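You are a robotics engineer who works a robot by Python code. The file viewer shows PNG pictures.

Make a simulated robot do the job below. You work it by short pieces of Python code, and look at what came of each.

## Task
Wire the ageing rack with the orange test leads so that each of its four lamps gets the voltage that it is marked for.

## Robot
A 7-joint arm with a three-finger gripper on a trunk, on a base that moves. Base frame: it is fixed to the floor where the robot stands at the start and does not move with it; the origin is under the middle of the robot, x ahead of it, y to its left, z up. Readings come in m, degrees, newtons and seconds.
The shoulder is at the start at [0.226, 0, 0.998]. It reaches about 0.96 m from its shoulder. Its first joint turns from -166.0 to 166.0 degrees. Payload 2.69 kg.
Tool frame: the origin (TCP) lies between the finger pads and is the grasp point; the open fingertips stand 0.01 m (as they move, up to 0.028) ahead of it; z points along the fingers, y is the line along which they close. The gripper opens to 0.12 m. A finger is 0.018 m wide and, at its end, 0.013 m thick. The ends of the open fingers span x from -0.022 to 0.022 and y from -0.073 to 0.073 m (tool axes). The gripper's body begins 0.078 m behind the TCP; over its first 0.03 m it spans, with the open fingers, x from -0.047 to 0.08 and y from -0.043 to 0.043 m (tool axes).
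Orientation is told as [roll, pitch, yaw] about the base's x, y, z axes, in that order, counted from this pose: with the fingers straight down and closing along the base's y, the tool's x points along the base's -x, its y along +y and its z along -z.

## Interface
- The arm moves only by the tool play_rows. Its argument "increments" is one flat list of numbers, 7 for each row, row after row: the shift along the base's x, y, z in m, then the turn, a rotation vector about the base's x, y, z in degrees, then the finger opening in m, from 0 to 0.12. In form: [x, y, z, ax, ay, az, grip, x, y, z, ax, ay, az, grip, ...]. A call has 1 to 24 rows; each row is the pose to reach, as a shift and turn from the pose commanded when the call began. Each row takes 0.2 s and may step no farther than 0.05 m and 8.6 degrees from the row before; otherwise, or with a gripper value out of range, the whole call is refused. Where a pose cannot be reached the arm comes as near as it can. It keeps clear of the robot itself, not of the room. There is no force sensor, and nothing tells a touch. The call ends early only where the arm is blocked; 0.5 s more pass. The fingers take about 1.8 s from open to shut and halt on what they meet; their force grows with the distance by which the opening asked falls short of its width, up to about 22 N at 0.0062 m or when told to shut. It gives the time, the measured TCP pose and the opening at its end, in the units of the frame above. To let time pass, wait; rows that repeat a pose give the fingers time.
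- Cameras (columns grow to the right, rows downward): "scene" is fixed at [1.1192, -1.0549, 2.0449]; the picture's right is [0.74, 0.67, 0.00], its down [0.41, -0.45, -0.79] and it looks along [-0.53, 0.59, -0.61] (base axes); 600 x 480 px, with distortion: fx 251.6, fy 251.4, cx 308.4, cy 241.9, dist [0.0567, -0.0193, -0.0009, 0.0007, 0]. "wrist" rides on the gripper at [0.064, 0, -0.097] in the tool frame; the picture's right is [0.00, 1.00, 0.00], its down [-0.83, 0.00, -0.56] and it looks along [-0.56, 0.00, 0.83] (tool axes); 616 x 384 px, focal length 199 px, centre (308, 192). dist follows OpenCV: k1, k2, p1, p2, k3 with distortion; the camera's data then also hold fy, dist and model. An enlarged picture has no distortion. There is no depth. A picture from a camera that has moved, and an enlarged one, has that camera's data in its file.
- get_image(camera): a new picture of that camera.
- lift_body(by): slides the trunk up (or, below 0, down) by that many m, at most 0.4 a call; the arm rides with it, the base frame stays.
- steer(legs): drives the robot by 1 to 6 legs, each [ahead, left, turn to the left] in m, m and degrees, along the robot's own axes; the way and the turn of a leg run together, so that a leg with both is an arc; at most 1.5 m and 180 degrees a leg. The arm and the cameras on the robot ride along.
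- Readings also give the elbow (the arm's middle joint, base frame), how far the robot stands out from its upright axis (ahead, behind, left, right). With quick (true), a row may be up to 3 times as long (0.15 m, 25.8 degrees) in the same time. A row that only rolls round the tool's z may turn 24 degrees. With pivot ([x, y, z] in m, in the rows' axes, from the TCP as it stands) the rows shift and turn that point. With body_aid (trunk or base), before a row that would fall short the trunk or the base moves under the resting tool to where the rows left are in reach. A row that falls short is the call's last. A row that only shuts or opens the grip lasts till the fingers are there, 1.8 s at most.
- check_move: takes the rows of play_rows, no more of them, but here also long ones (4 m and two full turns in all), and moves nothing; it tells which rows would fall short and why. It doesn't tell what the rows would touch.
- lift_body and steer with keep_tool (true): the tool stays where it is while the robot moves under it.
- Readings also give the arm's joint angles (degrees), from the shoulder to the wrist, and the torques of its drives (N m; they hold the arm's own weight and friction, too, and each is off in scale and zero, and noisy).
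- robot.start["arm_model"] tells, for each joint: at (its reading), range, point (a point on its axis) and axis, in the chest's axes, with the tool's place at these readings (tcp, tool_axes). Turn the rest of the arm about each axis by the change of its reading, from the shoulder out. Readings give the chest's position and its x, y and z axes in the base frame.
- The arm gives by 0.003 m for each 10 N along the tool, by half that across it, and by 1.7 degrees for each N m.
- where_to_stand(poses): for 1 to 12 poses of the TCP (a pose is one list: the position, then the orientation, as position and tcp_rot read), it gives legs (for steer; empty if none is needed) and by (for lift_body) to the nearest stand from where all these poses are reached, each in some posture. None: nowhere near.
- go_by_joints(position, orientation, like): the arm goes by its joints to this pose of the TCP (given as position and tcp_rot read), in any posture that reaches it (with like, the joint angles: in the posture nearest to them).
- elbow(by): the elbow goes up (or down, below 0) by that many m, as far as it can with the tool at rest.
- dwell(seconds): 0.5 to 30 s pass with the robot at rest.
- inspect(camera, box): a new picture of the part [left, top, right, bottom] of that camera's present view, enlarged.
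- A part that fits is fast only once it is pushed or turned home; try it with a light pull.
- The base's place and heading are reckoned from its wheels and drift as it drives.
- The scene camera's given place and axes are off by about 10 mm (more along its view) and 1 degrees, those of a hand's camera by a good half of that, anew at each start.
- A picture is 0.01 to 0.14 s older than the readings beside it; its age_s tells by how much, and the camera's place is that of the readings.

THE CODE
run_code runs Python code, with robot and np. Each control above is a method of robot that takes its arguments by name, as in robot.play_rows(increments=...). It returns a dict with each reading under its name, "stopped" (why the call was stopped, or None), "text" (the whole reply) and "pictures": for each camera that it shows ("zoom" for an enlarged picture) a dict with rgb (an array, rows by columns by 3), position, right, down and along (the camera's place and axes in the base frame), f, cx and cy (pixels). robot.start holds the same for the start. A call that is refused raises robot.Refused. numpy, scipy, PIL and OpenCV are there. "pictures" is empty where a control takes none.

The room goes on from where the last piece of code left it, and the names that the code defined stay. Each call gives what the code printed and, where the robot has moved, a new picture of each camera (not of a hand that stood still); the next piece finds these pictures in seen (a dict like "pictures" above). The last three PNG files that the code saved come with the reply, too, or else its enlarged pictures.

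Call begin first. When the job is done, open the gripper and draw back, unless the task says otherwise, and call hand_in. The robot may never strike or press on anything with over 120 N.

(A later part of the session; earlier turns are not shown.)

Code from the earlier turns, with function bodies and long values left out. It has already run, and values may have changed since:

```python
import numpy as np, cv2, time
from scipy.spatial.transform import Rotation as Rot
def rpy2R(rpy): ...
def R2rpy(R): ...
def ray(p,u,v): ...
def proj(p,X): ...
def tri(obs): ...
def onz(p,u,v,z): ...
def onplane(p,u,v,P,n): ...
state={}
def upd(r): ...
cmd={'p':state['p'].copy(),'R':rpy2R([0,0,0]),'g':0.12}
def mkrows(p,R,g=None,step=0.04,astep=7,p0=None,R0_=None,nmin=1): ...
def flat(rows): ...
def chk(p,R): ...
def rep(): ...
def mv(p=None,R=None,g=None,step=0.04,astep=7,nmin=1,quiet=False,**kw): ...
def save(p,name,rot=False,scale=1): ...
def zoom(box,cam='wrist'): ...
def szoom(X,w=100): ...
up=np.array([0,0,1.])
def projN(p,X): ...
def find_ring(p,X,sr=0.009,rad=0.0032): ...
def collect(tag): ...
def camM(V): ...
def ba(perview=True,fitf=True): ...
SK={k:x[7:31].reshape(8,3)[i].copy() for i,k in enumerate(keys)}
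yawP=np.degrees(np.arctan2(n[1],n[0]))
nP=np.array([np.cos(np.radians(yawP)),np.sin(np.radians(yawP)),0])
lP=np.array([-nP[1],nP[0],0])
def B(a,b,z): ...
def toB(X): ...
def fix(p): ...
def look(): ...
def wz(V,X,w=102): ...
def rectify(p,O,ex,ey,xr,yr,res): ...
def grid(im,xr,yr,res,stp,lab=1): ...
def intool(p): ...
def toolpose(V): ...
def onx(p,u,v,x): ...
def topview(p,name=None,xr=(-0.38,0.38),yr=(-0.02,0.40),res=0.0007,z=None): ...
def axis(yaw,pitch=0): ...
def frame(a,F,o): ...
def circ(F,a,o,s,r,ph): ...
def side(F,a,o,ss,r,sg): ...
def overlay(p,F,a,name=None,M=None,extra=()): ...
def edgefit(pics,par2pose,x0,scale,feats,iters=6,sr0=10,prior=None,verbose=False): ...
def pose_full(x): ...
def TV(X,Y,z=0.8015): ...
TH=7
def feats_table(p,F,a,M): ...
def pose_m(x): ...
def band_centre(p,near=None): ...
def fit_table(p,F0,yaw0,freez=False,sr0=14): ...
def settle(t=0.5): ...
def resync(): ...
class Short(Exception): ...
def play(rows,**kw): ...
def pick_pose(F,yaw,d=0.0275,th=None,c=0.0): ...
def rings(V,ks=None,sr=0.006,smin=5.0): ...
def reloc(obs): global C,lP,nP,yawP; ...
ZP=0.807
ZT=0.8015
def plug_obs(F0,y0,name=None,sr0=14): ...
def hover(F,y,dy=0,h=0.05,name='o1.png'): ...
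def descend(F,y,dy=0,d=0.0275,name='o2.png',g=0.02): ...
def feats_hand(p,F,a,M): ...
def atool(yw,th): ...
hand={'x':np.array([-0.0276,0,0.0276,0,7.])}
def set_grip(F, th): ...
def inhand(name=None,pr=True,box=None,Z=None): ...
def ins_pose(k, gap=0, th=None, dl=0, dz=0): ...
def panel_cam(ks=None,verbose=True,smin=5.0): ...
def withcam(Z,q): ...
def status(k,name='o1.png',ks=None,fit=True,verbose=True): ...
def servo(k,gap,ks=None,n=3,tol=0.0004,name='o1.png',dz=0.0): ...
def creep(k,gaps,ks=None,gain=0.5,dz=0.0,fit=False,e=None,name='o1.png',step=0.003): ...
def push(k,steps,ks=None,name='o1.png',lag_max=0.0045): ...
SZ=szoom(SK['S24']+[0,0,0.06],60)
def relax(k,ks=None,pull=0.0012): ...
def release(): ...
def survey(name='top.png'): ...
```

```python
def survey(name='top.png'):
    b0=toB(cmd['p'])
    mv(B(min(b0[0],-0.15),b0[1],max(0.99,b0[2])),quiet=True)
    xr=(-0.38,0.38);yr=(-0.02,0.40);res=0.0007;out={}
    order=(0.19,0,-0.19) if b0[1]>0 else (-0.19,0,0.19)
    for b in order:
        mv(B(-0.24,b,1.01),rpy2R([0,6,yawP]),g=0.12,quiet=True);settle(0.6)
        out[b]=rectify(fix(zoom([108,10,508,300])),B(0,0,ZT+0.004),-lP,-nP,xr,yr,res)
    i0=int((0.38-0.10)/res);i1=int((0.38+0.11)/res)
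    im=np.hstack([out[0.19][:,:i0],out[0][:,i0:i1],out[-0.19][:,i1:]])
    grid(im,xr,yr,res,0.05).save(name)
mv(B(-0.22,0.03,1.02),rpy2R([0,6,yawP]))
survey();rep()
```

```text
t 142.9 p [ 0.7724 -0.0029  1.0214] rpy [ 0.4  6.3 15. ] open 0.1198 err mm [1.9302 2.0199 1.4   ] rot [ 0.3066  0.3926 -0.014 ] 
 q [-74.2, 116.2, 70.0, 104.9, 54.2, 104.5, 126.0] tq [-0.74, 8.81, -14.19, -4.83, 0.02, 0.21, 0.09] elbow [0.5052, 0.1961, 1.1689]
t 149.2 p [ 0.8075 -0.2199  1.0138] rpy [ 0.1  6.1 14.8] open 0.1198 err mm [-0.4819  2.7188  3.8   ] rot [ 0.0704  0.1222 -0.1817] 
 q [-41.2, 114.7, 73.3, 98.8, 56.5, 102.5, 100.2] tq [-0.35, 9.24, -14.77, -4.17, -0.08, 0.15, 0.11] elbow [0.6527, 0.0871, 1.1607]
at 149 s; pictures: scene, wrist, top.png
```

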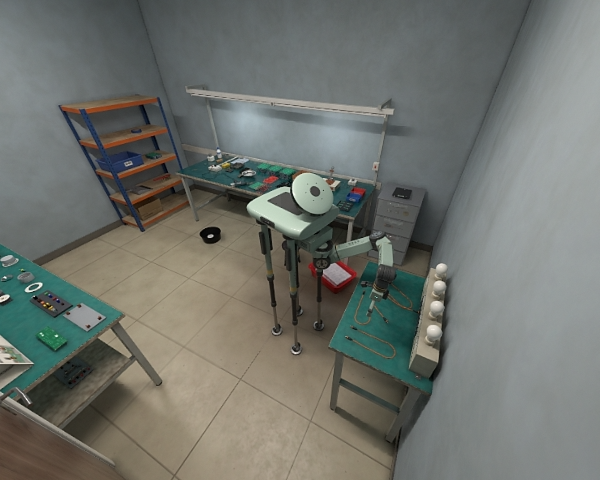

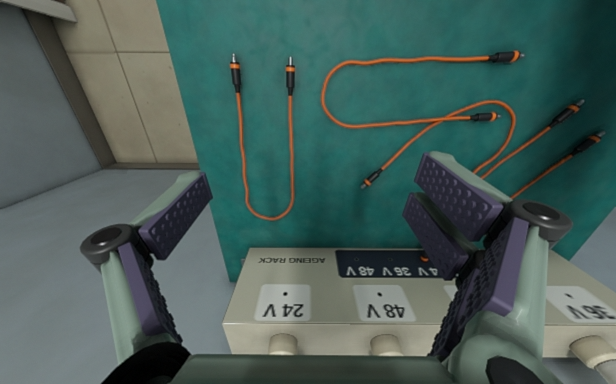

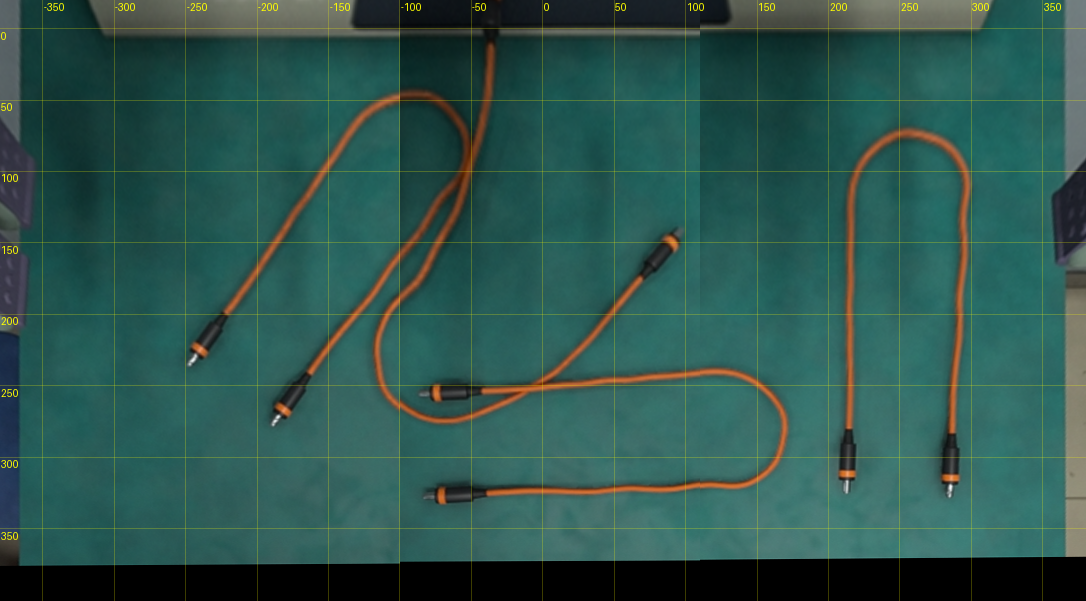

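```python
def cur_yaw():
    y=R2rpy(cmd['R'])[2]
    return y+360 if y<-60 else y
def path(wps,g=None,step=0.03,astep=7):
    # wps: (position, pitch, unwrapped yaw)
    p0=cmd['p'].copy();e=R2rpy(cmd['R']);a0=np.array([e[0],e[1],cur_yaw()]);rows=[];g=cmd['g'] if g is None else g
    for p,pitch,yaw in wps:
        a1=np.array([0,pitch,yaw]);p=np.array(p,float)
        n=max(1,int(np.ceil(np.linalg.norm(p-p0)/step)),int(np.ceil(np.linalg.norm(a1-a0)/astep)))
        for i in range(1,n+1):
            rows.append((p0+(p-p0)*i/n,rpy2R(a0+(a1-a0)*i/n)))
        p0,a0=p,a1
    # chunks stay under half a turn
    for i in range(0,len(rows),20):
        play([list(p-cmd['p'])+list(Rot.from_matrix(R@cmd['R'].T).as_rotvec(degrees=True))+[g] for p,R in rows[i:i+20]])
def go_hover(F,y,h=0.05):
    p,R=pick_pose(F,y);z=max(cmd['p'][2],0.93)
    path([([cmd['p'][0],cmd['p'][1],z],R2rpy(cmd['R'])[1],cur_yaw()),(p+[0,0,0.10],-TH,y),(p+[0,0,h],-TH,y)],g=0.03)
    settle(0.6);F,y,V,Z=plug_obs(F,y,'o1.png',sr0=25);rep();return F,y
FD1,yD1=go_hover(TV(213,316,ZP),yawP+180)
```

```text
plug [-0.3176 -0.2143  0.807 ] yaw 192.9 e 1.10 | free z 0.8053 | in tool [-23.8   1.   78.7] | tool z cam 0.8803 read 0.8815 cmd 0.8813 tq [9.39, -15.45, -3.14]
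t 157.5 p [ 0.7697 -0.2558  0.8815] rpy [   0.1   -7.2 -165.2] open 0.0294 err mm [-0.2496  0.7972  0.2224] rot [-0.1473  0.1678 -0.1588] 
 q [-39.7, 106.9, 83.3, 113.9, 64.7, 89.0, -89.4] tq [0.01, 9.39, -15.45, -3.14, -0.1, 0.08, 0.07] elbow [0.6684, 0.0914, 1.1116]
at 157 s; pictures: scene, wrist, o1.png
```

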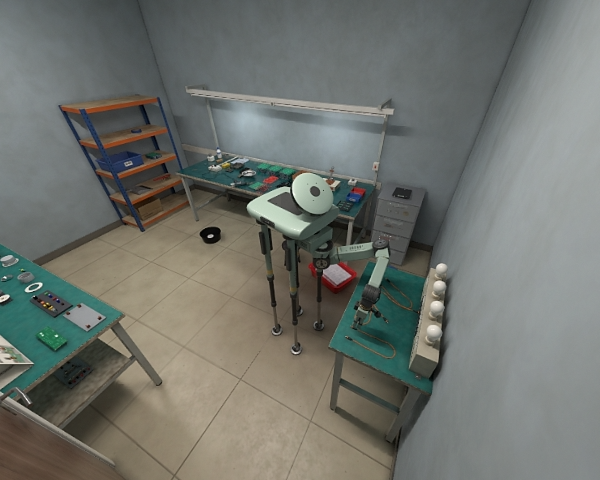

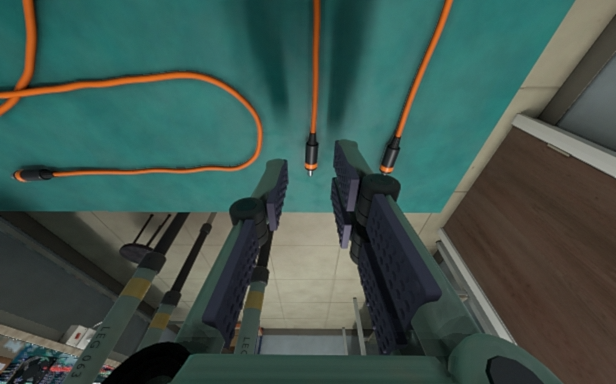

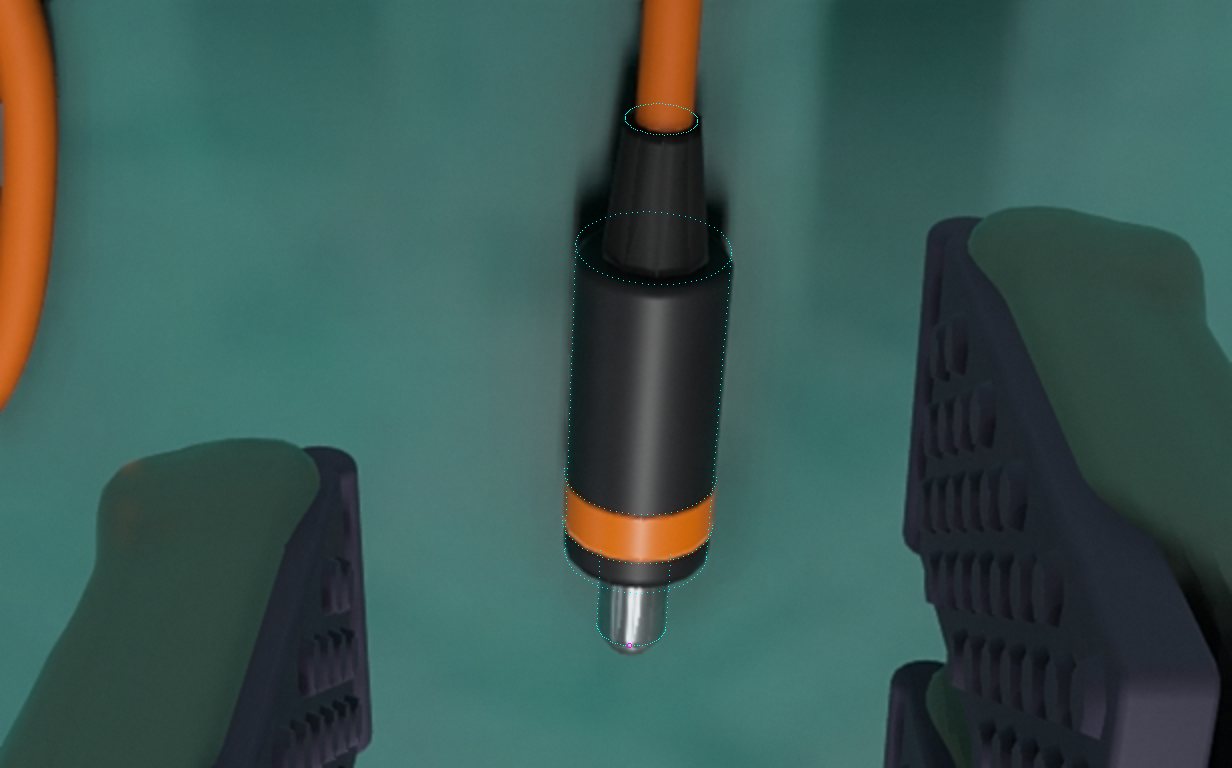

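```python
ZG=0.02517
def grab(F,y,dy=0,d=0.028):
    F,y,off=descend(F,y,dy,d=d,name=None)
    p,R=pick_pose(F,y+dy,d=d);tq0=np.array(state['r']['joint torques'])
    for h in (-0.001,-0.0025,-0.004):
        mv(p+off+[0,0,h],R,g=0.016,quiet=True);settle(0.5);F2,y2,V,Z=plug_obs(F,y,'o1.png')
        dq=np.array(state['r']['joint torques'])-tq0
        if h<-0.002 and np.hypot(dq[1],dq[2])>1.8: break
    print('  dq',dq)
    mv(g=0.0,quiet=True);settle(0.8)
    hand['zg']=ZG;hand['x']=np.array([-0.028,0,0.0277,0,7.0]);inhand()
    mv(cmd['p']+[0,0,0.03],step=0.008,quiet=True);settle(0.5);inhand('o2.png');rep()
grab(FD1,yD1)
```

```text
plug [-0.3172 -0.2126  0.807 ] yaw 192.7 e 1.24 | free z 0.8056 | in tool [-26.5  -0.1  45.6] | tool z cam 0.8475 read 0.8470 cmd 0.8473 tq [9.84, -15.45, -2.58]
  plug [-0.3176 -0.2131  0.807 ] yaw 192.5 e 1.04 | free z 0.8060 | in tool [-28.3  -0.8  36.9] | tool z cam 0.8391 read 0.8395 cmd 0.8383 tq [9.54, -15.66, -2.22]
  plug [-0.3174 -0.2128  0.807 ] yaw 192.2 e 1.04 | free z 0.8061 | in tool [-28.1  -1.2  31.2] | tool z cam 0.8334 read 0.8337 cmd 0.8333 tq [9.69, -15.54, -2.25]
  plug [-0.3176 -0.2118  0.807 ] yaw 192.4 e 0.71 | free z 0.8068 | in tool [-28.8   0.4  27.9] | tool z cam 0.8308 read 0.8294 cmd 0.8303 tq [9.19, -14.47, -2.06]
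  plug [-0.3186 -0.2123  0.807 ] yaw 192.3 e 0.94 | free z 0.8063 | in tool [-28.8   0.4  27.5] | tool z cam 0.8301 read 0.8292 cmd 0.8288 tq [8.75, -12.92, -1.23]
  dq [ 0.19 -0.94  2.62  1.02  0.08 -0.08  0.  ]
  in hand F [-29.31  -0.1   27.49] yaw -0.4 tilt 5.9 e 0.35 tip [-38.31  -0.15  28.43] open 0.0117
  in hand F [-29.36  -0.13  27.61] yaw -0.6 tilt 6.2 e 0.40 tip [-38.36  -0.23  28.59] open 0.0117
t 166.3 p [ 0.7694 -0.2558  0.8591] rpy [   0.3   -6.9 -167.7] open 0.0117 err mm [0.6114 2.2651 0.3224] rot [-0.2697 -0.161   0.099 ] 
 q [-39.3, 105.5, 85.2, 114.8, 67.1, 87.8, -87.6] tq [-0.34, 9.35, -15.29, -2.53, -0.09, 0.02, 0.08] elbow [0.6706, 0.0936, 1.0967]
at 166 s; pictures: scene, wrist, o1.png, o2.png
```

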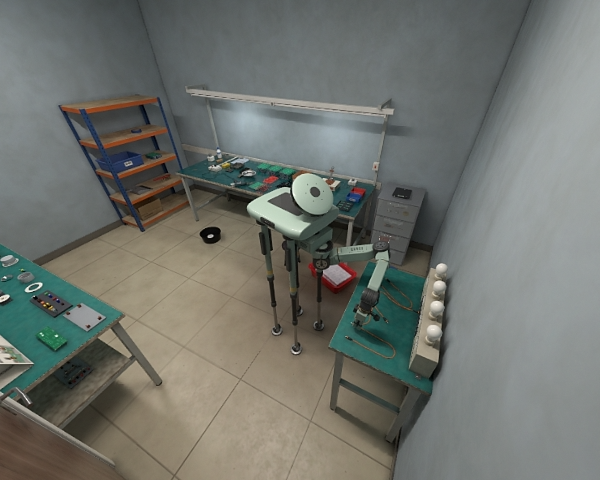

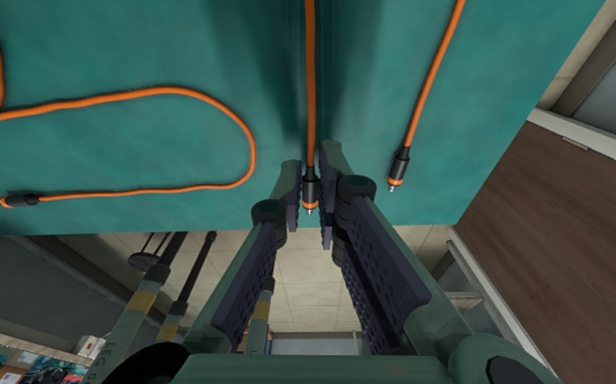

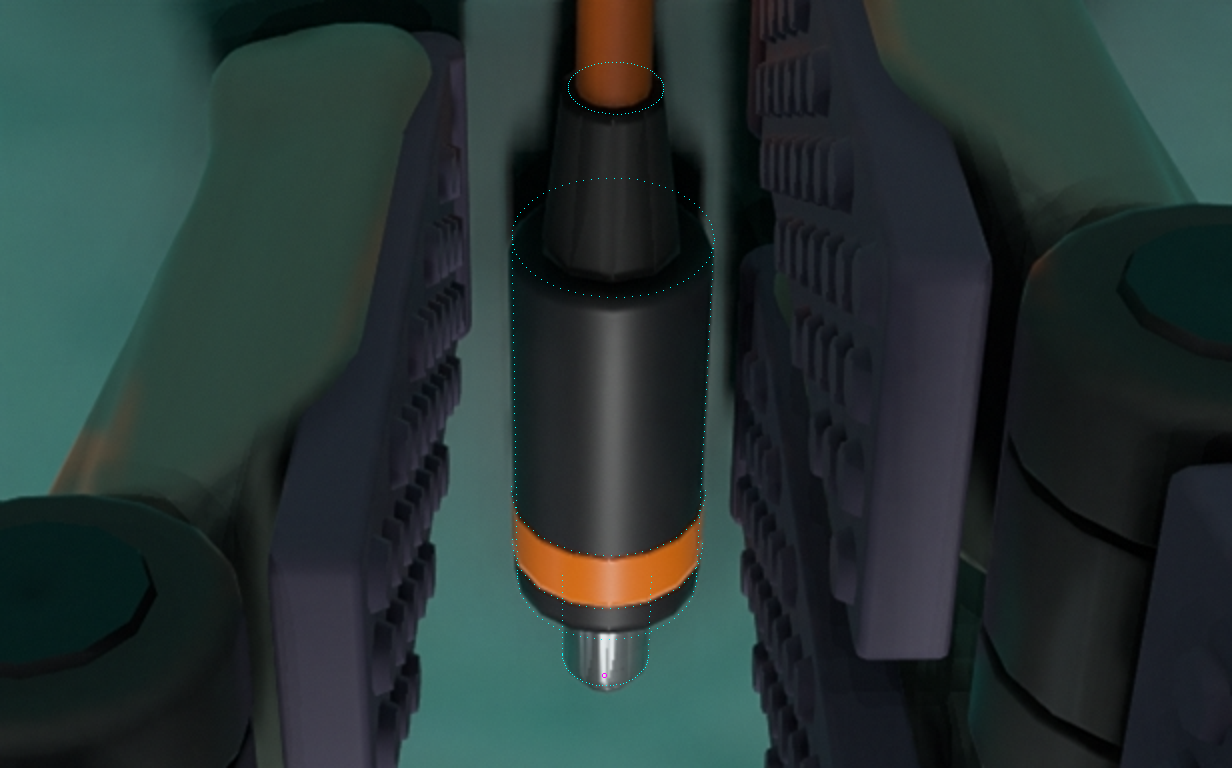

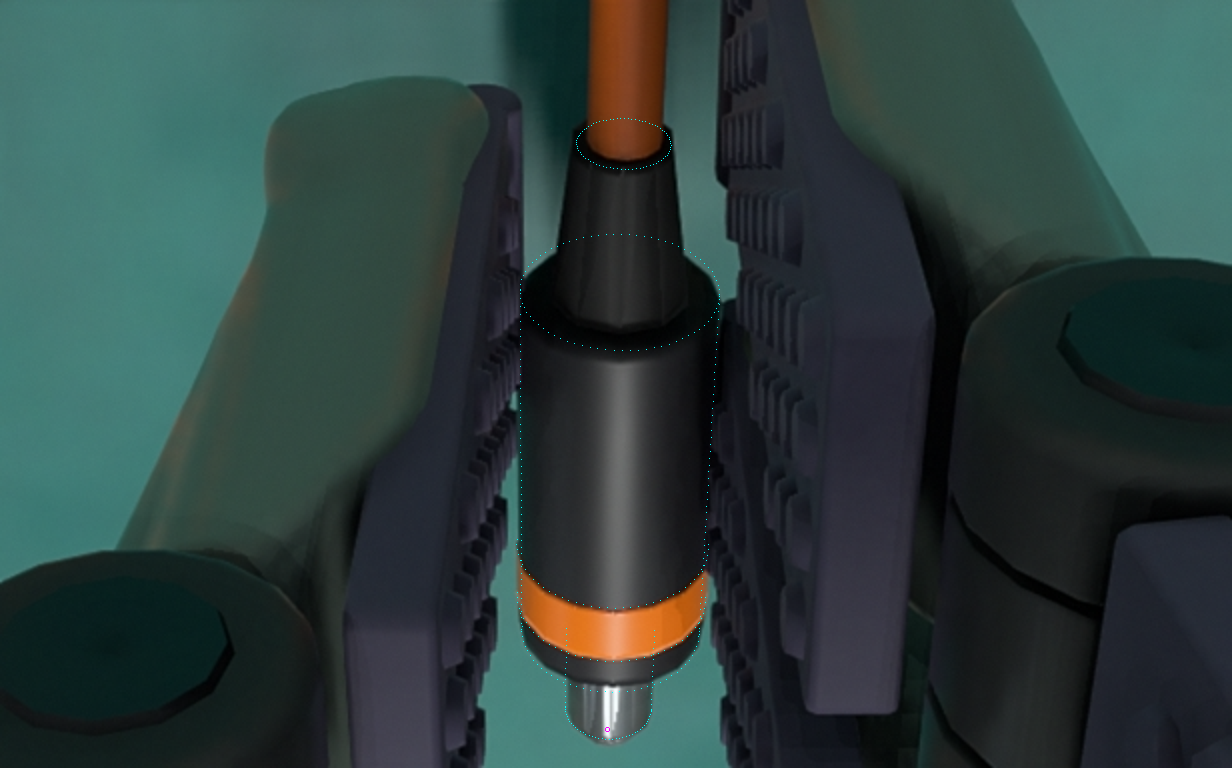

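```python
p,R=ins_pose('S48',0.03)
path([(TV(190,265,0.895),-7,150),(TV(160,200,0.895),-7,85),(TV(125,125,0.88),-8,30),(p+[0,0,0.004],-9.5,R2rpy(R)[2])],step=0.015,astep=5)
settle(0.6);e=status('S48')
```

```text
rings ['S12', 'S48', 'L12', 'L48', 'L24'] corr [-0.04  0.07  0.29  0.01  0.09  0.03] res [ 0.2 -0.3  0.1  0.3 -0.2  0.1  0.1  0.  -0.1 -0.1]
  in hand F [-29.06  -0.2   27.72] yaw -0.7 tilt 6.6 e 0.64 tip [-38.05  -0.31  28.75] open 0.0117
S48: tip in/left/up mm [-27.95  -0.26   4.28] plug yaw 0.2 pitch 2.9 tool pitch -9.5 | cmd-tool [-2.3  0.5 -0.5] tq [0.19, 11.95, -16.68, -0.69, 0.26, -0.03, 0.06]
at 176 s; pictures: scene, wrist, o1.png
```

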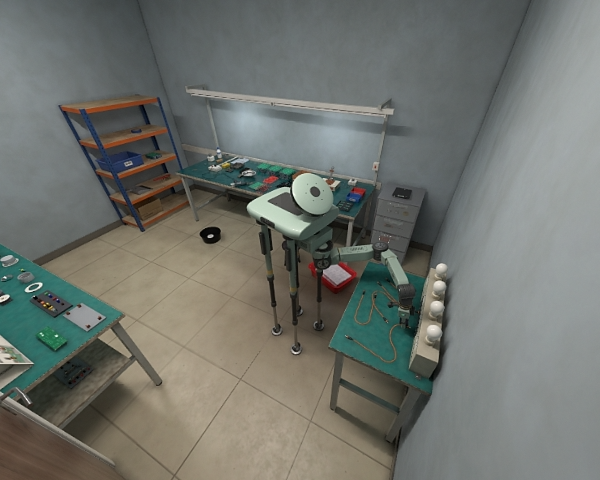

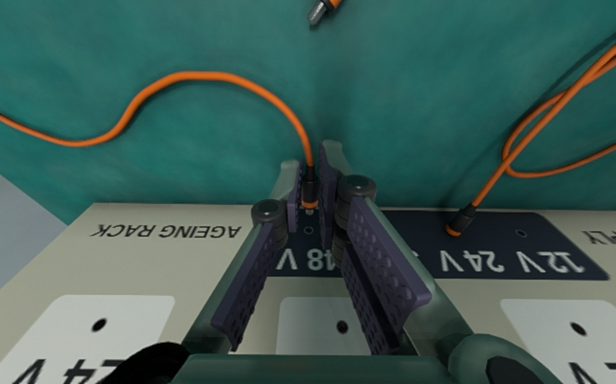

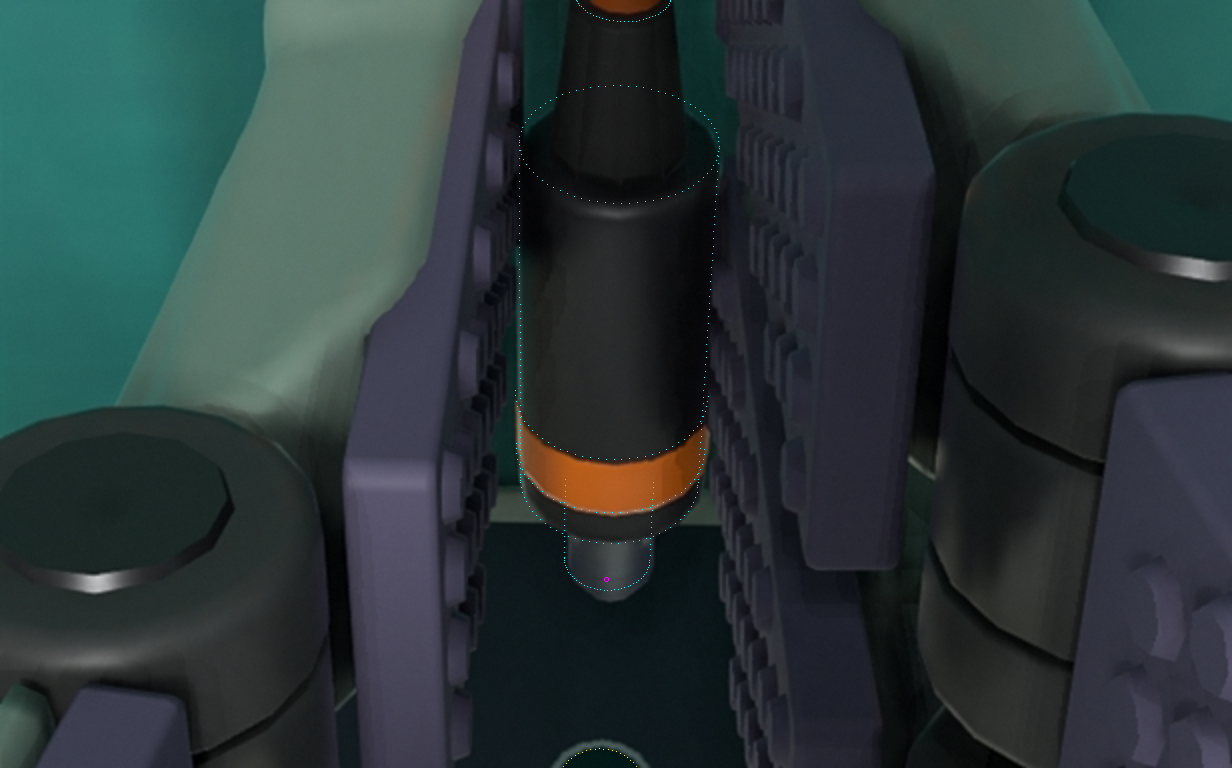

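```python
def free_rings(k): return [j for j in SK if j!=k and j not in done]
done={'S24'}
def creep(k,gaps,ks=None,gain=0.5,tgt=(-0.0002,0.0002),fit=False,e=None,name='o1.png',step=0.003):
    if e is None: e=status(k,None,ks,fit=fit,verbose=False)
    for gap in gaps:
        g_=gain if np.hypot(e[1]-tgt[0],e[2]-tgt[1])<0.0025 else 0.85
        d=(-gap-e[0])*nP+g_*((tgt[0]-e[1])*lP+(tgt[1]-e[2])*up)
        mv(cmd['p']+d,step=step,quiet=True);settle(0.5)
        e=status(k,name,ks,fit=fit,verbose=False)
    return e
def align(k):
    ks=[j for j in SK if j not in done]
    e=creep(k,[0.016,0.009],ks,name=None);inhand()
    e=creep(k,[0.005,0.0025],ks)
    for i in range(4):
        if abs(e[1]+0.0002)<0.0007 and abs(e[2]-0.0002)<0.0007: break
        e=creep(k,[0.002],ks,e=e)
    return e
def insert(k):
    ks=free_rings(k);q,V=panel_cam(ks,False);tp,_=toolpose(q);lag0=(cmd['p']-tp)@nP;last=-1;x0=hand['x'][0]
    for i in range(14):
        s=0.0035 if i==0 else (0.002 if last<0.007 else 0.0015)
        mv(cmd['p']+s*nP,step=0.0012,quiet=True);settle(0.5)
        e=status(k,'o1.png',ks,fit=True,verbose=False)
        q,V=panel_cam(ks,False);tp,_=toolpose(q);lag=(cmd['p']-tp)@nP-lag0;slip=hand['x'][0]-x0
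        if e[0]>0.008 and e[0]-last<0.0003 and lag>0.003: print('HOME');return True
        if (e[0]<0.001 and lag>0.003) or lag>0.0065 or slip>0.0015 or abs(hand['x'][4]-7)>6: print('HALT lag',lag,'slip',slip);return False
        last=e[0]
    return False
e=align('S48');ok=insert('S48')
```

```text
S48: tip in/left/up mm [-27.95  -0.26   4.28] plug yaw 0.2 pitch 2.9 tool pitch -9.5 | cmd-tool [-2.3  0.5 -0.5] tq [0.19, 11.95, -16.68, -0.69, 0.26, -0.03, 0.06]
S48: tip in/left/up mm [-17.08   0.46   0.46] plug yaw 0.2 pitch 2.9 tool pitch -9.5 | cmd-tool [-1.3 -0.2 -0.2] tq [-0.12, 12.22, -16.94, -0.67, 0.24, -0.02, 0.1]
S48: tip in/left/up mm [-8.51 -0.23  0.15] plug yaw 0.2 pitch 3.0 tool pitch -9.6 | cmd-tool [-1.7  0.2  0.1] tq [-0.03, 12.43, -16.81, -0.4, 0.3, -0.04, 0.1]
  in hand F [-29.15  -0.15  27.56] yaw -0.5 tilt 6.2 e 0.44 tip [-38.15  -0.24  28.53] open 0.0117
S48: tip in/left/up mm [-8.45 -0.16  0.39] plug yaw 0.4 pitch 3.4 tool pitch -9.6 | cmd-tool [-1.7  0.2  0.1] tq [-0.03, 12.43, -16.81, -0.4, 0.3, -0.04, 0.1]
S48: tip in/left/up mm [-5.74  0.12  0.35] plug yaw 0.4 pitch 3.5 tool pitch -9.6 | cmd-tool [-0.9 -0.1  0.1] tq [-0.05, 12.71, -16.63, -0.54, 0.27, -0.07, 0.14]
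S48: tip in/left/up mm [-2.86 -0.96  0.24] plug yaw 0.4 pitch 3.4 tool pitch -9.6 | cmd-tool [-0.6  0.8  0.1] tq [-0.09, 12.55, -16.94, -0.32, 0.27, -0.05, 0.13]
S48: tip in/left/up mm [-1.95 -0.54  1.22] plug yaw 0.4 pitch 3.4 tool pitch -9.6 | cmd-tool [-0.7  0.8 -0.9] tq [-0.18, 12.69, -16.99, -0.28, 0.27, -0.05, 0.11]
S48: tip in/left/up mm [-1.96 -0.56  0.13] plug yaw 0.4 pitch 3.5 tool pitch -9.6 | cmd-tool [-0.7  1.  -0.3] tq [-0.14, 12.83, -16.76, -0.39, 0.2, -0.04, 0.1]
  in hand F [-29.14  -0.15  27.46] yaw -0.6 tilt 5.9 e 0.47 tip [-38.14  -0.24  28.39] open 0.0117
S48: tip in/left/up mm [ 1.18 -0.21  0.37] plug yaw 0.4 pitch 3.5 tool pitch -9.4 | cmd-tool [-0.4  0.7 -0.6] tq [0.28, 12.88, -17.18, -1.0, 0.49, -0.64, 0.15]
  in hand F [-29.13  -0.15  27.45] yaw -0.6 tilt 5.9 e 0.48 tip [-38.14  -0.24  28.38] open 0.0117
S48: tip in/left/up mm [ 2.38 -0.2   0.39] plug yaw 0.4 pitch 3.4 tool pitch -9.3 | cmd-tool [ 0.3  0.7 -0.7] tq [0.03, 13.23, -17.26, -1.81, 0.88, -0.94, 0.17]
  in hand F [-29.13  -0.19  27.46] yaw -0.6 tilt 5.9 e 0.46 tip [-38.13  -0.29  28.39] open 0.0117
S48: tip in/left/up mm [ 4.   -0.17  0.4 ] plug yaw 0.2 pitch 3.2 tool pitch -9.1 | cmd-tool [ 0.6  0.5 -0.8] tq [-1.63, 13.65, -17.13, -3.02, 1.5, -1.06, 0.1]
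  in hand F [-29.13  -0.22  27.45] yaw -0.7 tilt 5.9 e 0.47 tip [-38.13  -0.33  28.37] open 0.0117
S48: tip in/left/up mm [ 4.73 -0.09  0.42] plug yaw 0.2 pitch 3.2 tool pitch -9.1 | cmd-tool [ 1.9  0.5 -0.9] tq [-0.8, 13.81, -17.8, -3.38, 1.66, -1.68, 0.15]
  in hand F [-29.13  -0.25  27.45] yaw -0.8 tilt 5.9 e 0.58 tip [-38.14  -0.38  28.37] open 0.0117
S48: tip in/left/up mm [ 6.76 -0.18  0.48] plug yaw 0.1 pitch 3.2 tool pitch -9.1 | cmd-tool [ 1.8  0.5 -0.9] tq [-0.46, 13.6, -17.41, -3.03, 1.48, -1.38, 0.11]
  in hand F [-29.14  -0.27  27.45] yaw -0.8 tilt 5.9 e 0.59 tip [-38.14  -0.4   28.38] open 0.0117
S48: tip in/left/up mm [ 8.57 -0.16  0.56] plug yaw 0.1 pitch 3.3 tool pitch -9.2 | cmd-tool [ 2.1  0.4 -0.9] tq [-0.94, 13.68, -17.53, -3.02, 1.44, -1.33, 0.12]
  in hand F [-29.14  -0.26  27.4 ] yaw -0.7 tilt 5.8 e 0.59 tip [-38.14  -0.38  28.31] open 0.0117
S48: tip in/left/up mm [ 8.95 -0.16  0.67] plug yaw 0.2 pitch 3.6 tool pitch -9.4 | cmd-tool [ 3.3  0.4 -0.8] tq [-0.6, 14.36, -18.61, -4.58, 2.13, -2.35, 0.13]
  in hand F [-29.13  -0.24  27.42] yaw -0.6 tilt 5.8 e 0.55 tip [-38.14  -0.34  28.33] open 0.0117
S48: tip in/left/up mm [ 8.97 -0.15  0.65] plug yaw 0.2 pitch 3.6 tool pitch -9.4 | cmd-tool [ 4.7  0.4 -0.8] tq [-1.05, 14.91, -19.69, -6.62, 3.1, -3.37, 0.17]
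HOME
at 193 s; pictures: scene, wrist, o1.png
```

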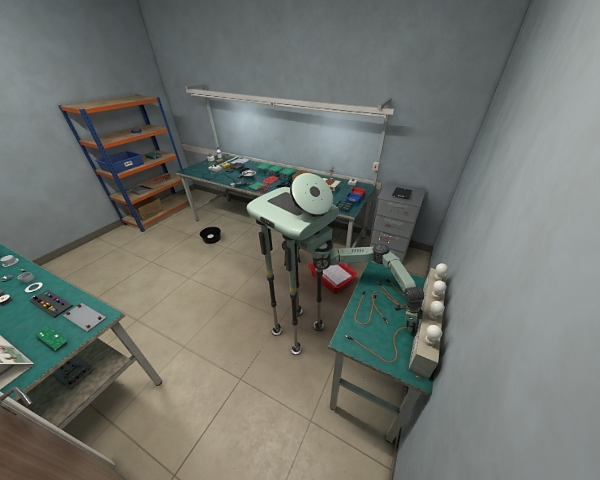

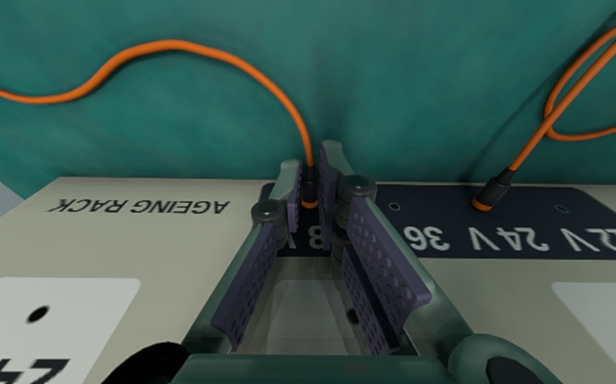

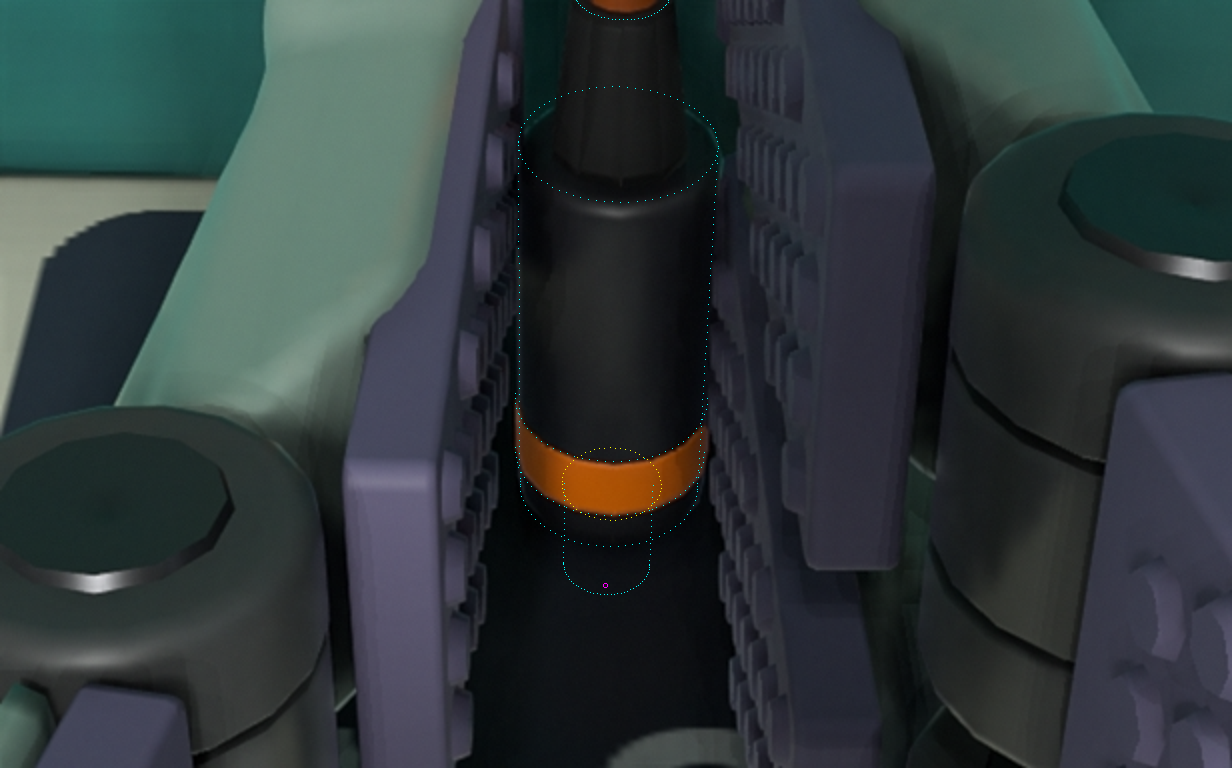

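```python
e=relax('S48',free_rings('S48'));done.add('S48')
if e[0]>0.0086: release();survey()
```

```text
in hand F [-29.14  -0.29  27.47] yaw -0.9 tilt 5.9 e 0.62 tip [-38.14  -0.44  28.4 ] open 0.0117
S48: tip in/left/up mm [ 9.   -0.23  0.58] plug yaw 0.1 pitch 3.6 tool pitch -9.5 | cmd-tool [-0.8  0.5 -0.7] tq [0.69, 12.83, -16.02, -1.3, 0.68, -0.95, 0.14]
  in hand F [-29.12  -0.26  27.43] yaw -0.8 tilt 5.8 e 0.60 tip [-38.13  -0.38  28.35] open 0.0117
S48: tip in/left/up mm [ 8.87 -0.18  0.64] plug yaw 0.1 pitch 3.8 tool pitch -9.6 | cmd-tool [-1.8  0.5 -0.7] tq [0.24, 12.3, -15.33, -0.24, 0.15, -0.11, 0.11]
  in hand F [-29.09  -0.27  27.3 ] yaw -0.8 tilt 5.5 e 0.58 tip [-38.1   -0.39  28.17] open 0.0117
S48: tip in/left/up mm [ 8.86 -0.19  0.82] plug yaw 0.2 pitch 3.9 tool pitch -9.4 | cmd-tool [ 0.1  0.5 -0.8] tq [-0.14, 12.7, -15.68, -2.34, 1.01, -0.97, 0.14]
at 207 s; pictures: scene, wrist, top.png
```

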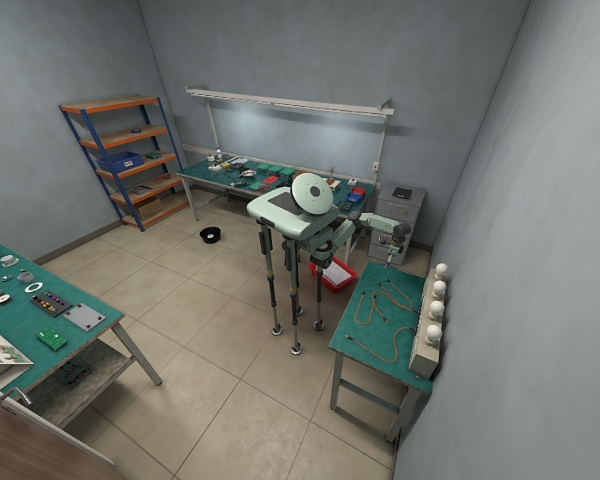

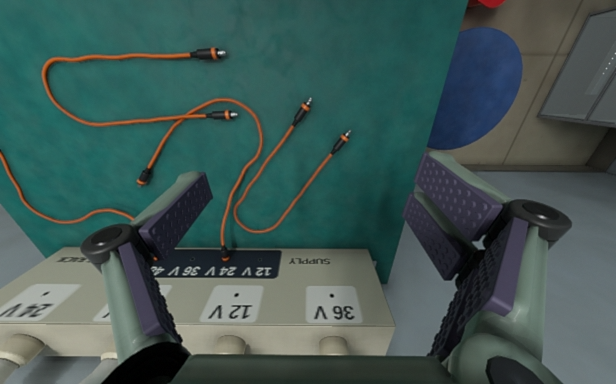

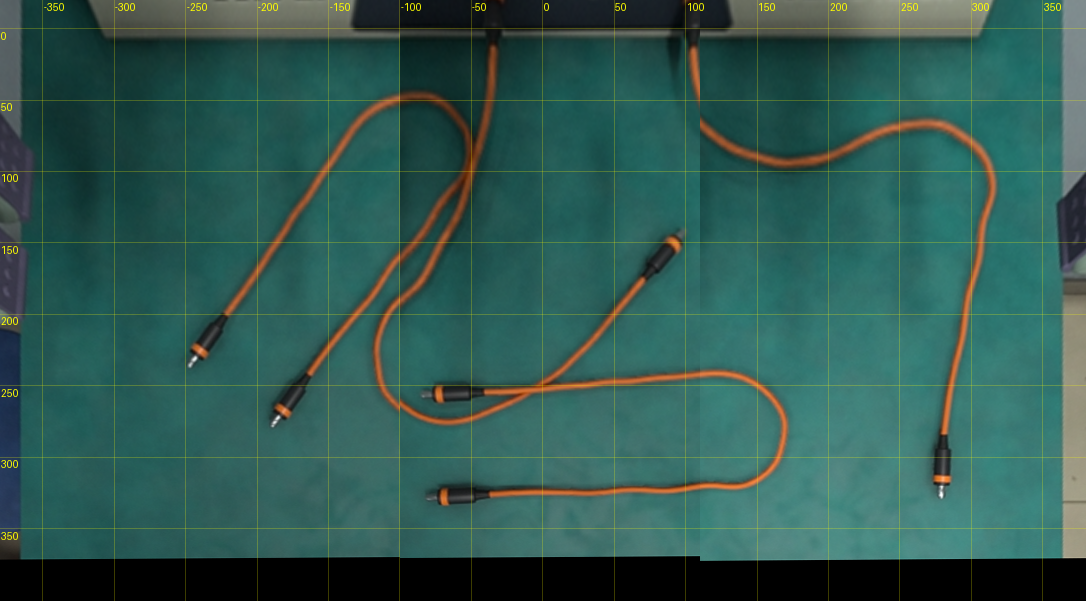

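```python
FA1,yA1=go_hover(TV(-184,270,ZP),yawP+146)
```

```text
plug [-0.2696  0.1864  0.807 ] yaw 159.5 e 0.65 | free z 0.8061 | in tool [-26.1   1.4  78.5] | tool z cam 0.8807 read 0.8820 cmd 0.8813 tq [9.01, -14.96, -3.0]
t 214.6 p [0.7137 0.122  0.882 ] rpy [  0.1  -7.  160.9] open 0.0301 err mm [2.501  1.002  0.7224] rot [-0.0938  0.0324 -0.059 ] 
 q [-92.5, 107.4, 82.5, 117.8, 70.2, 95.4, -6.8] tq [-0.01, 9.01, -14.96, -3.0, -0.01, 0.27, 0.12] elbow [0.4045, 0.2419, 1.1122]
at 215 s; pictures: scene, wrist, o1.png
```

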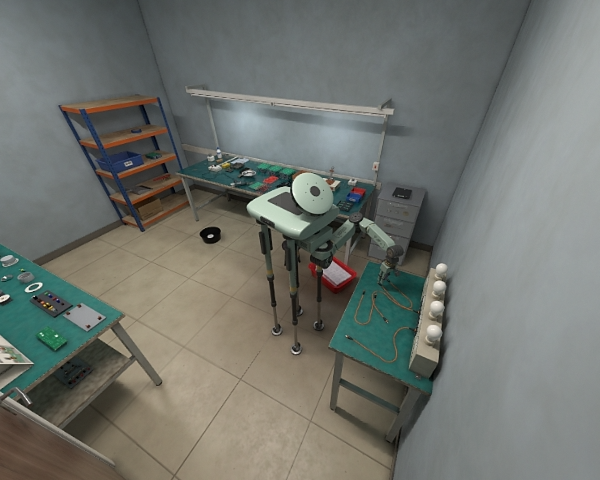

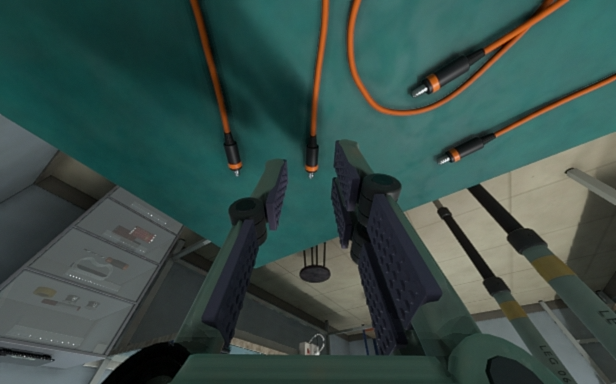

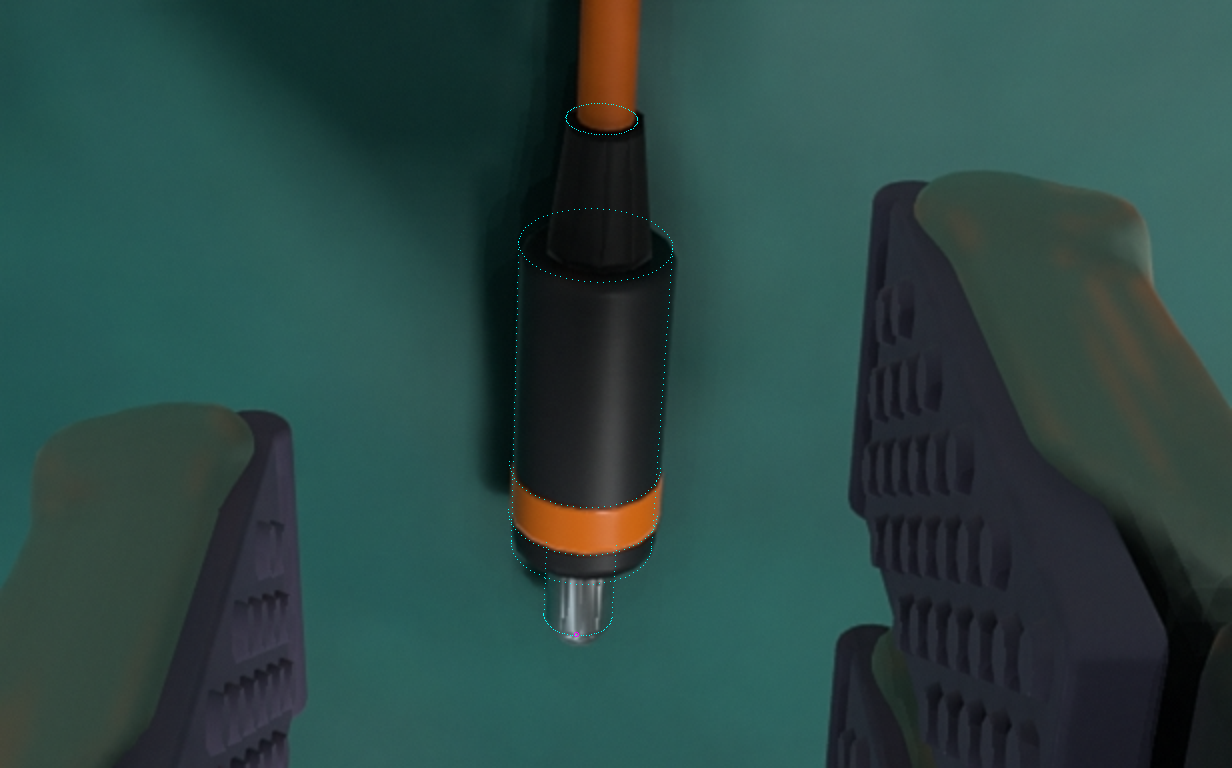

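```python
grab(FA1,yA1,d=0.0275)
if 0.010<state['open']<0.013:
    p,R=ins_pose('S12',0.03)
    path([(TV(-180,235,0.89),-7,120),(TV(-170,175,0.895),-7,65),(TV(-130,115,0.88),-8,28),(p+[0,0,0.004],-9.5,R2rpy(R)[2])],step=0.015,astep=5)
    settle(0.6);e=status('S12',ks=[j for j in SK if j not in done])
```

```text
plug [-0.2704  0.1863  0.807 ] yaw 159.3 e 0.48 | free z 0.8069 | in tool [-26.6   4.1  44.6] | tool z cam 0.8478 read 0.8474 cmd 0.8473 tq [9.29, -15.17, -2.63]
  plug [-0.2716  0.1855  0.807 ] yaw 159.3 e 0.58 | free z 0.8073 | in tool [-26.6   0.2  35.4] | tool z cam 0.8391 read 0.8386 cmd 0.8383 tq [8.86, -14.99, -2.17]
  plug [-0.2711  0.1847  0.807 ] yaw 159.5 e 0.70 | free z 0.8066 | in tool [-25.6  -0.9  30.5] | tool z cam 0.8336 read 0.8345 cmd 0.8333 tq [9.21, -15.01, -2.21]
  plug [-0.2719  0.1859  0.807 ] yaw 159.4 e 0.97 | free z 0.8076 | in tool [-28.2  -0.9  27.8] | tool z cam 0.8316 read 0.8305 cmd 0.8303 tq [9.11, -15.08, -1.79]
  plug [-0.271  0.186  0.807] yaw 159.0 e 0.80 | free z 0.8074 | in tool [-28.1  -1.2  27.1] | tool z cam 0.8309 read 0.8300 cmd 0.8288 tq [8.42, -12.94, -1.65]
  dq [ 0.12 -0.79  2.07  0.56  0.09 -0.3   0.02]
  in hand F [-29.19  -0.46  27.43] yaw -1.5 tilt 5.8 e 0.23 tip [-38.19  -0.69  28.34] open 0.0114
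  in hand F [-29.21  -0.4   27.47] yaw -0.9 tilt 5.9 e 0.25 tip [-38.21  -0.54  28.41] open 0.0114
t 224.1 p [0.7084 0.1202 0.8588] rpy [  0.2  -6.9 159.5] open 0.0114 err mm [-0.7981  0.4553  0.0224] rot [-0.221  -0.0242  0.0169] 
 q [-93.0, 105.9, 84.6, 119.9, 72.5, 93.5, -6.3] tq [-0.28, 8.8, -14.71, -2.53, 0.05, 0.21, 0.1] elbow [0.4006, 0.2464, 1.1029]
  rings ['S12', 'S36', 'L12', 'L48', 'L36'] corr [-0.32 -0.33  1.15 -0.04 -0.05  0.05] res [ 0.1  0.2 -0.  -0.2 -0.2  0.6  0.  -0.1  0.  -0.4]
  in hand F [-29.03  -0.22  27.68] yaw -0.2 tilt 6.5 e 0.63 tip [-38.02  -0.25  28.71] open 0.0114
S12: tip in/left/up mm [-26.82   0.58   5.01] plug yaw 1.0 pitch 3.4 tool pitch -9.9 | cmd-tool [-3.2 -0.1 -1. ] tq [-0.16, 11.92, -16.79, -0.59, 0.21, -0.14, 0.13]
at 232 s; pictures: scene, wrist, o2.png, o1.png
```

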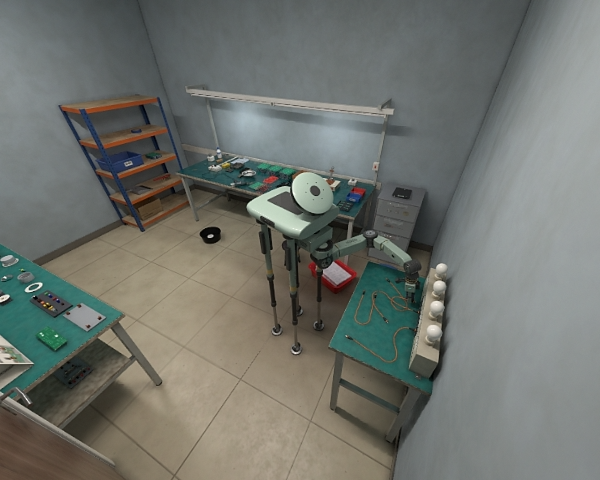

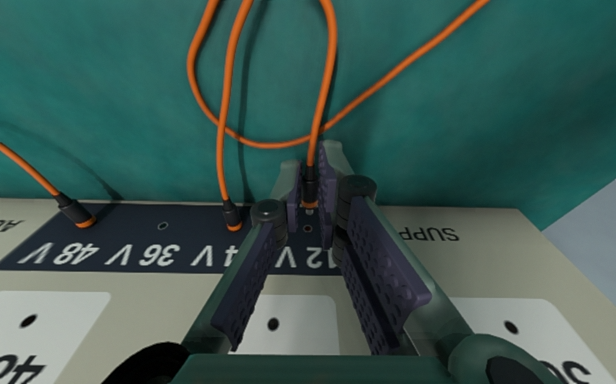

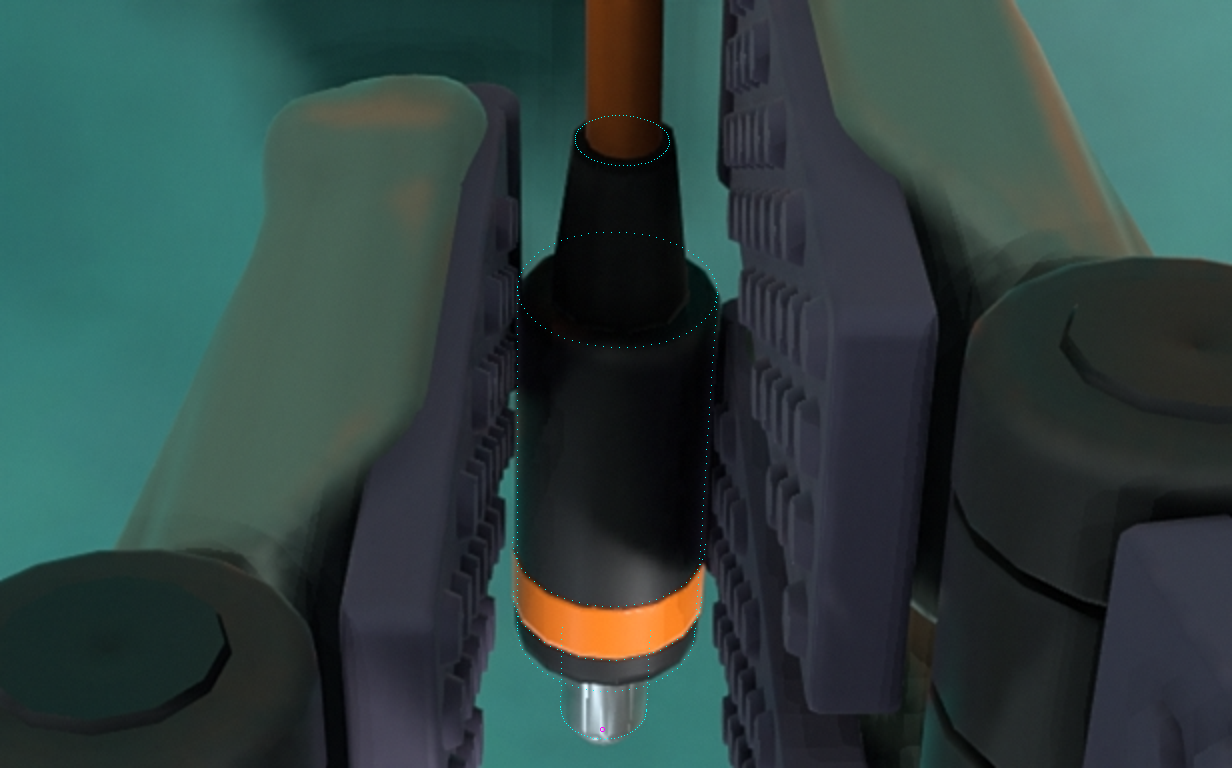

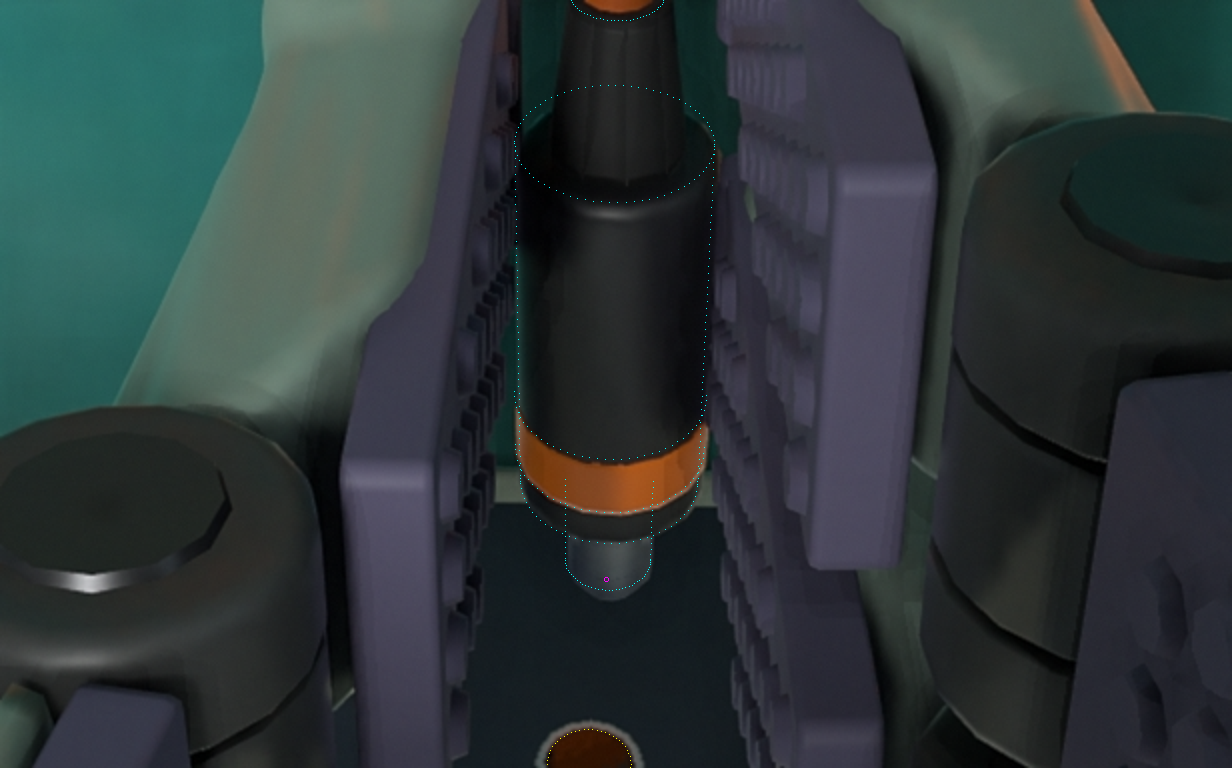

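```python
def relax(k,ks=None):
    ks=ks or free_rings(k)
    q,V=panel_cam(ks,False);tp,_=toolpose(q);lag=(cmd['p']-tp)@nP
    mv(cmd['p']-lag*nP,step=0.002,quiet=True);settle(0.5);e=status(k,None,ks,verbose=False)
    back=0
    def pullN():
        t=np.array(state['r']['joint torques'])-tqfree;return t[5]
    while pullN()<0.55 and back<0.004 and e[0]>0.0086:
        mv(cmd['p']-0.0008*nP,step=0.001,quiet=True);settle(0.5);back+=0.0008;e=status(k,None,ks,verbose=False)
    print('  pull torque',pullN(),'depth',e[0])
    mv(cmd['p']+0.0016*nP,step=0.001,quiet=True);settle(0.5);e=status(k,'o1.png',ks,verbose=False)
    return e
mv(R=rpy2R([0,-9.0,yawP]),quiet=True);settle(0.4)
e=align('S12');tqfree=np.array(state['r']['joint torques']);ok=insert('S12')
if ok: e=relax('S12')
```

```text
Traceback (most recent call last):
  File "code48", line 14, in <module>
    mv(R=rpy2R([0,-9.0,yawP]),quiet=True);settle(0.4)
                                          ~~~~~~^^^^^
  File "code21", line 2, in settle
    def settle(t=0.5): return upd(robot.dwell(seconds=t))
                                  ~~~~~~~~~~~^^^^^^^^^^^
Refused: 0.4 is not a number from 0.5 to 30
at 232 s; pictures: scene, wrist
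```

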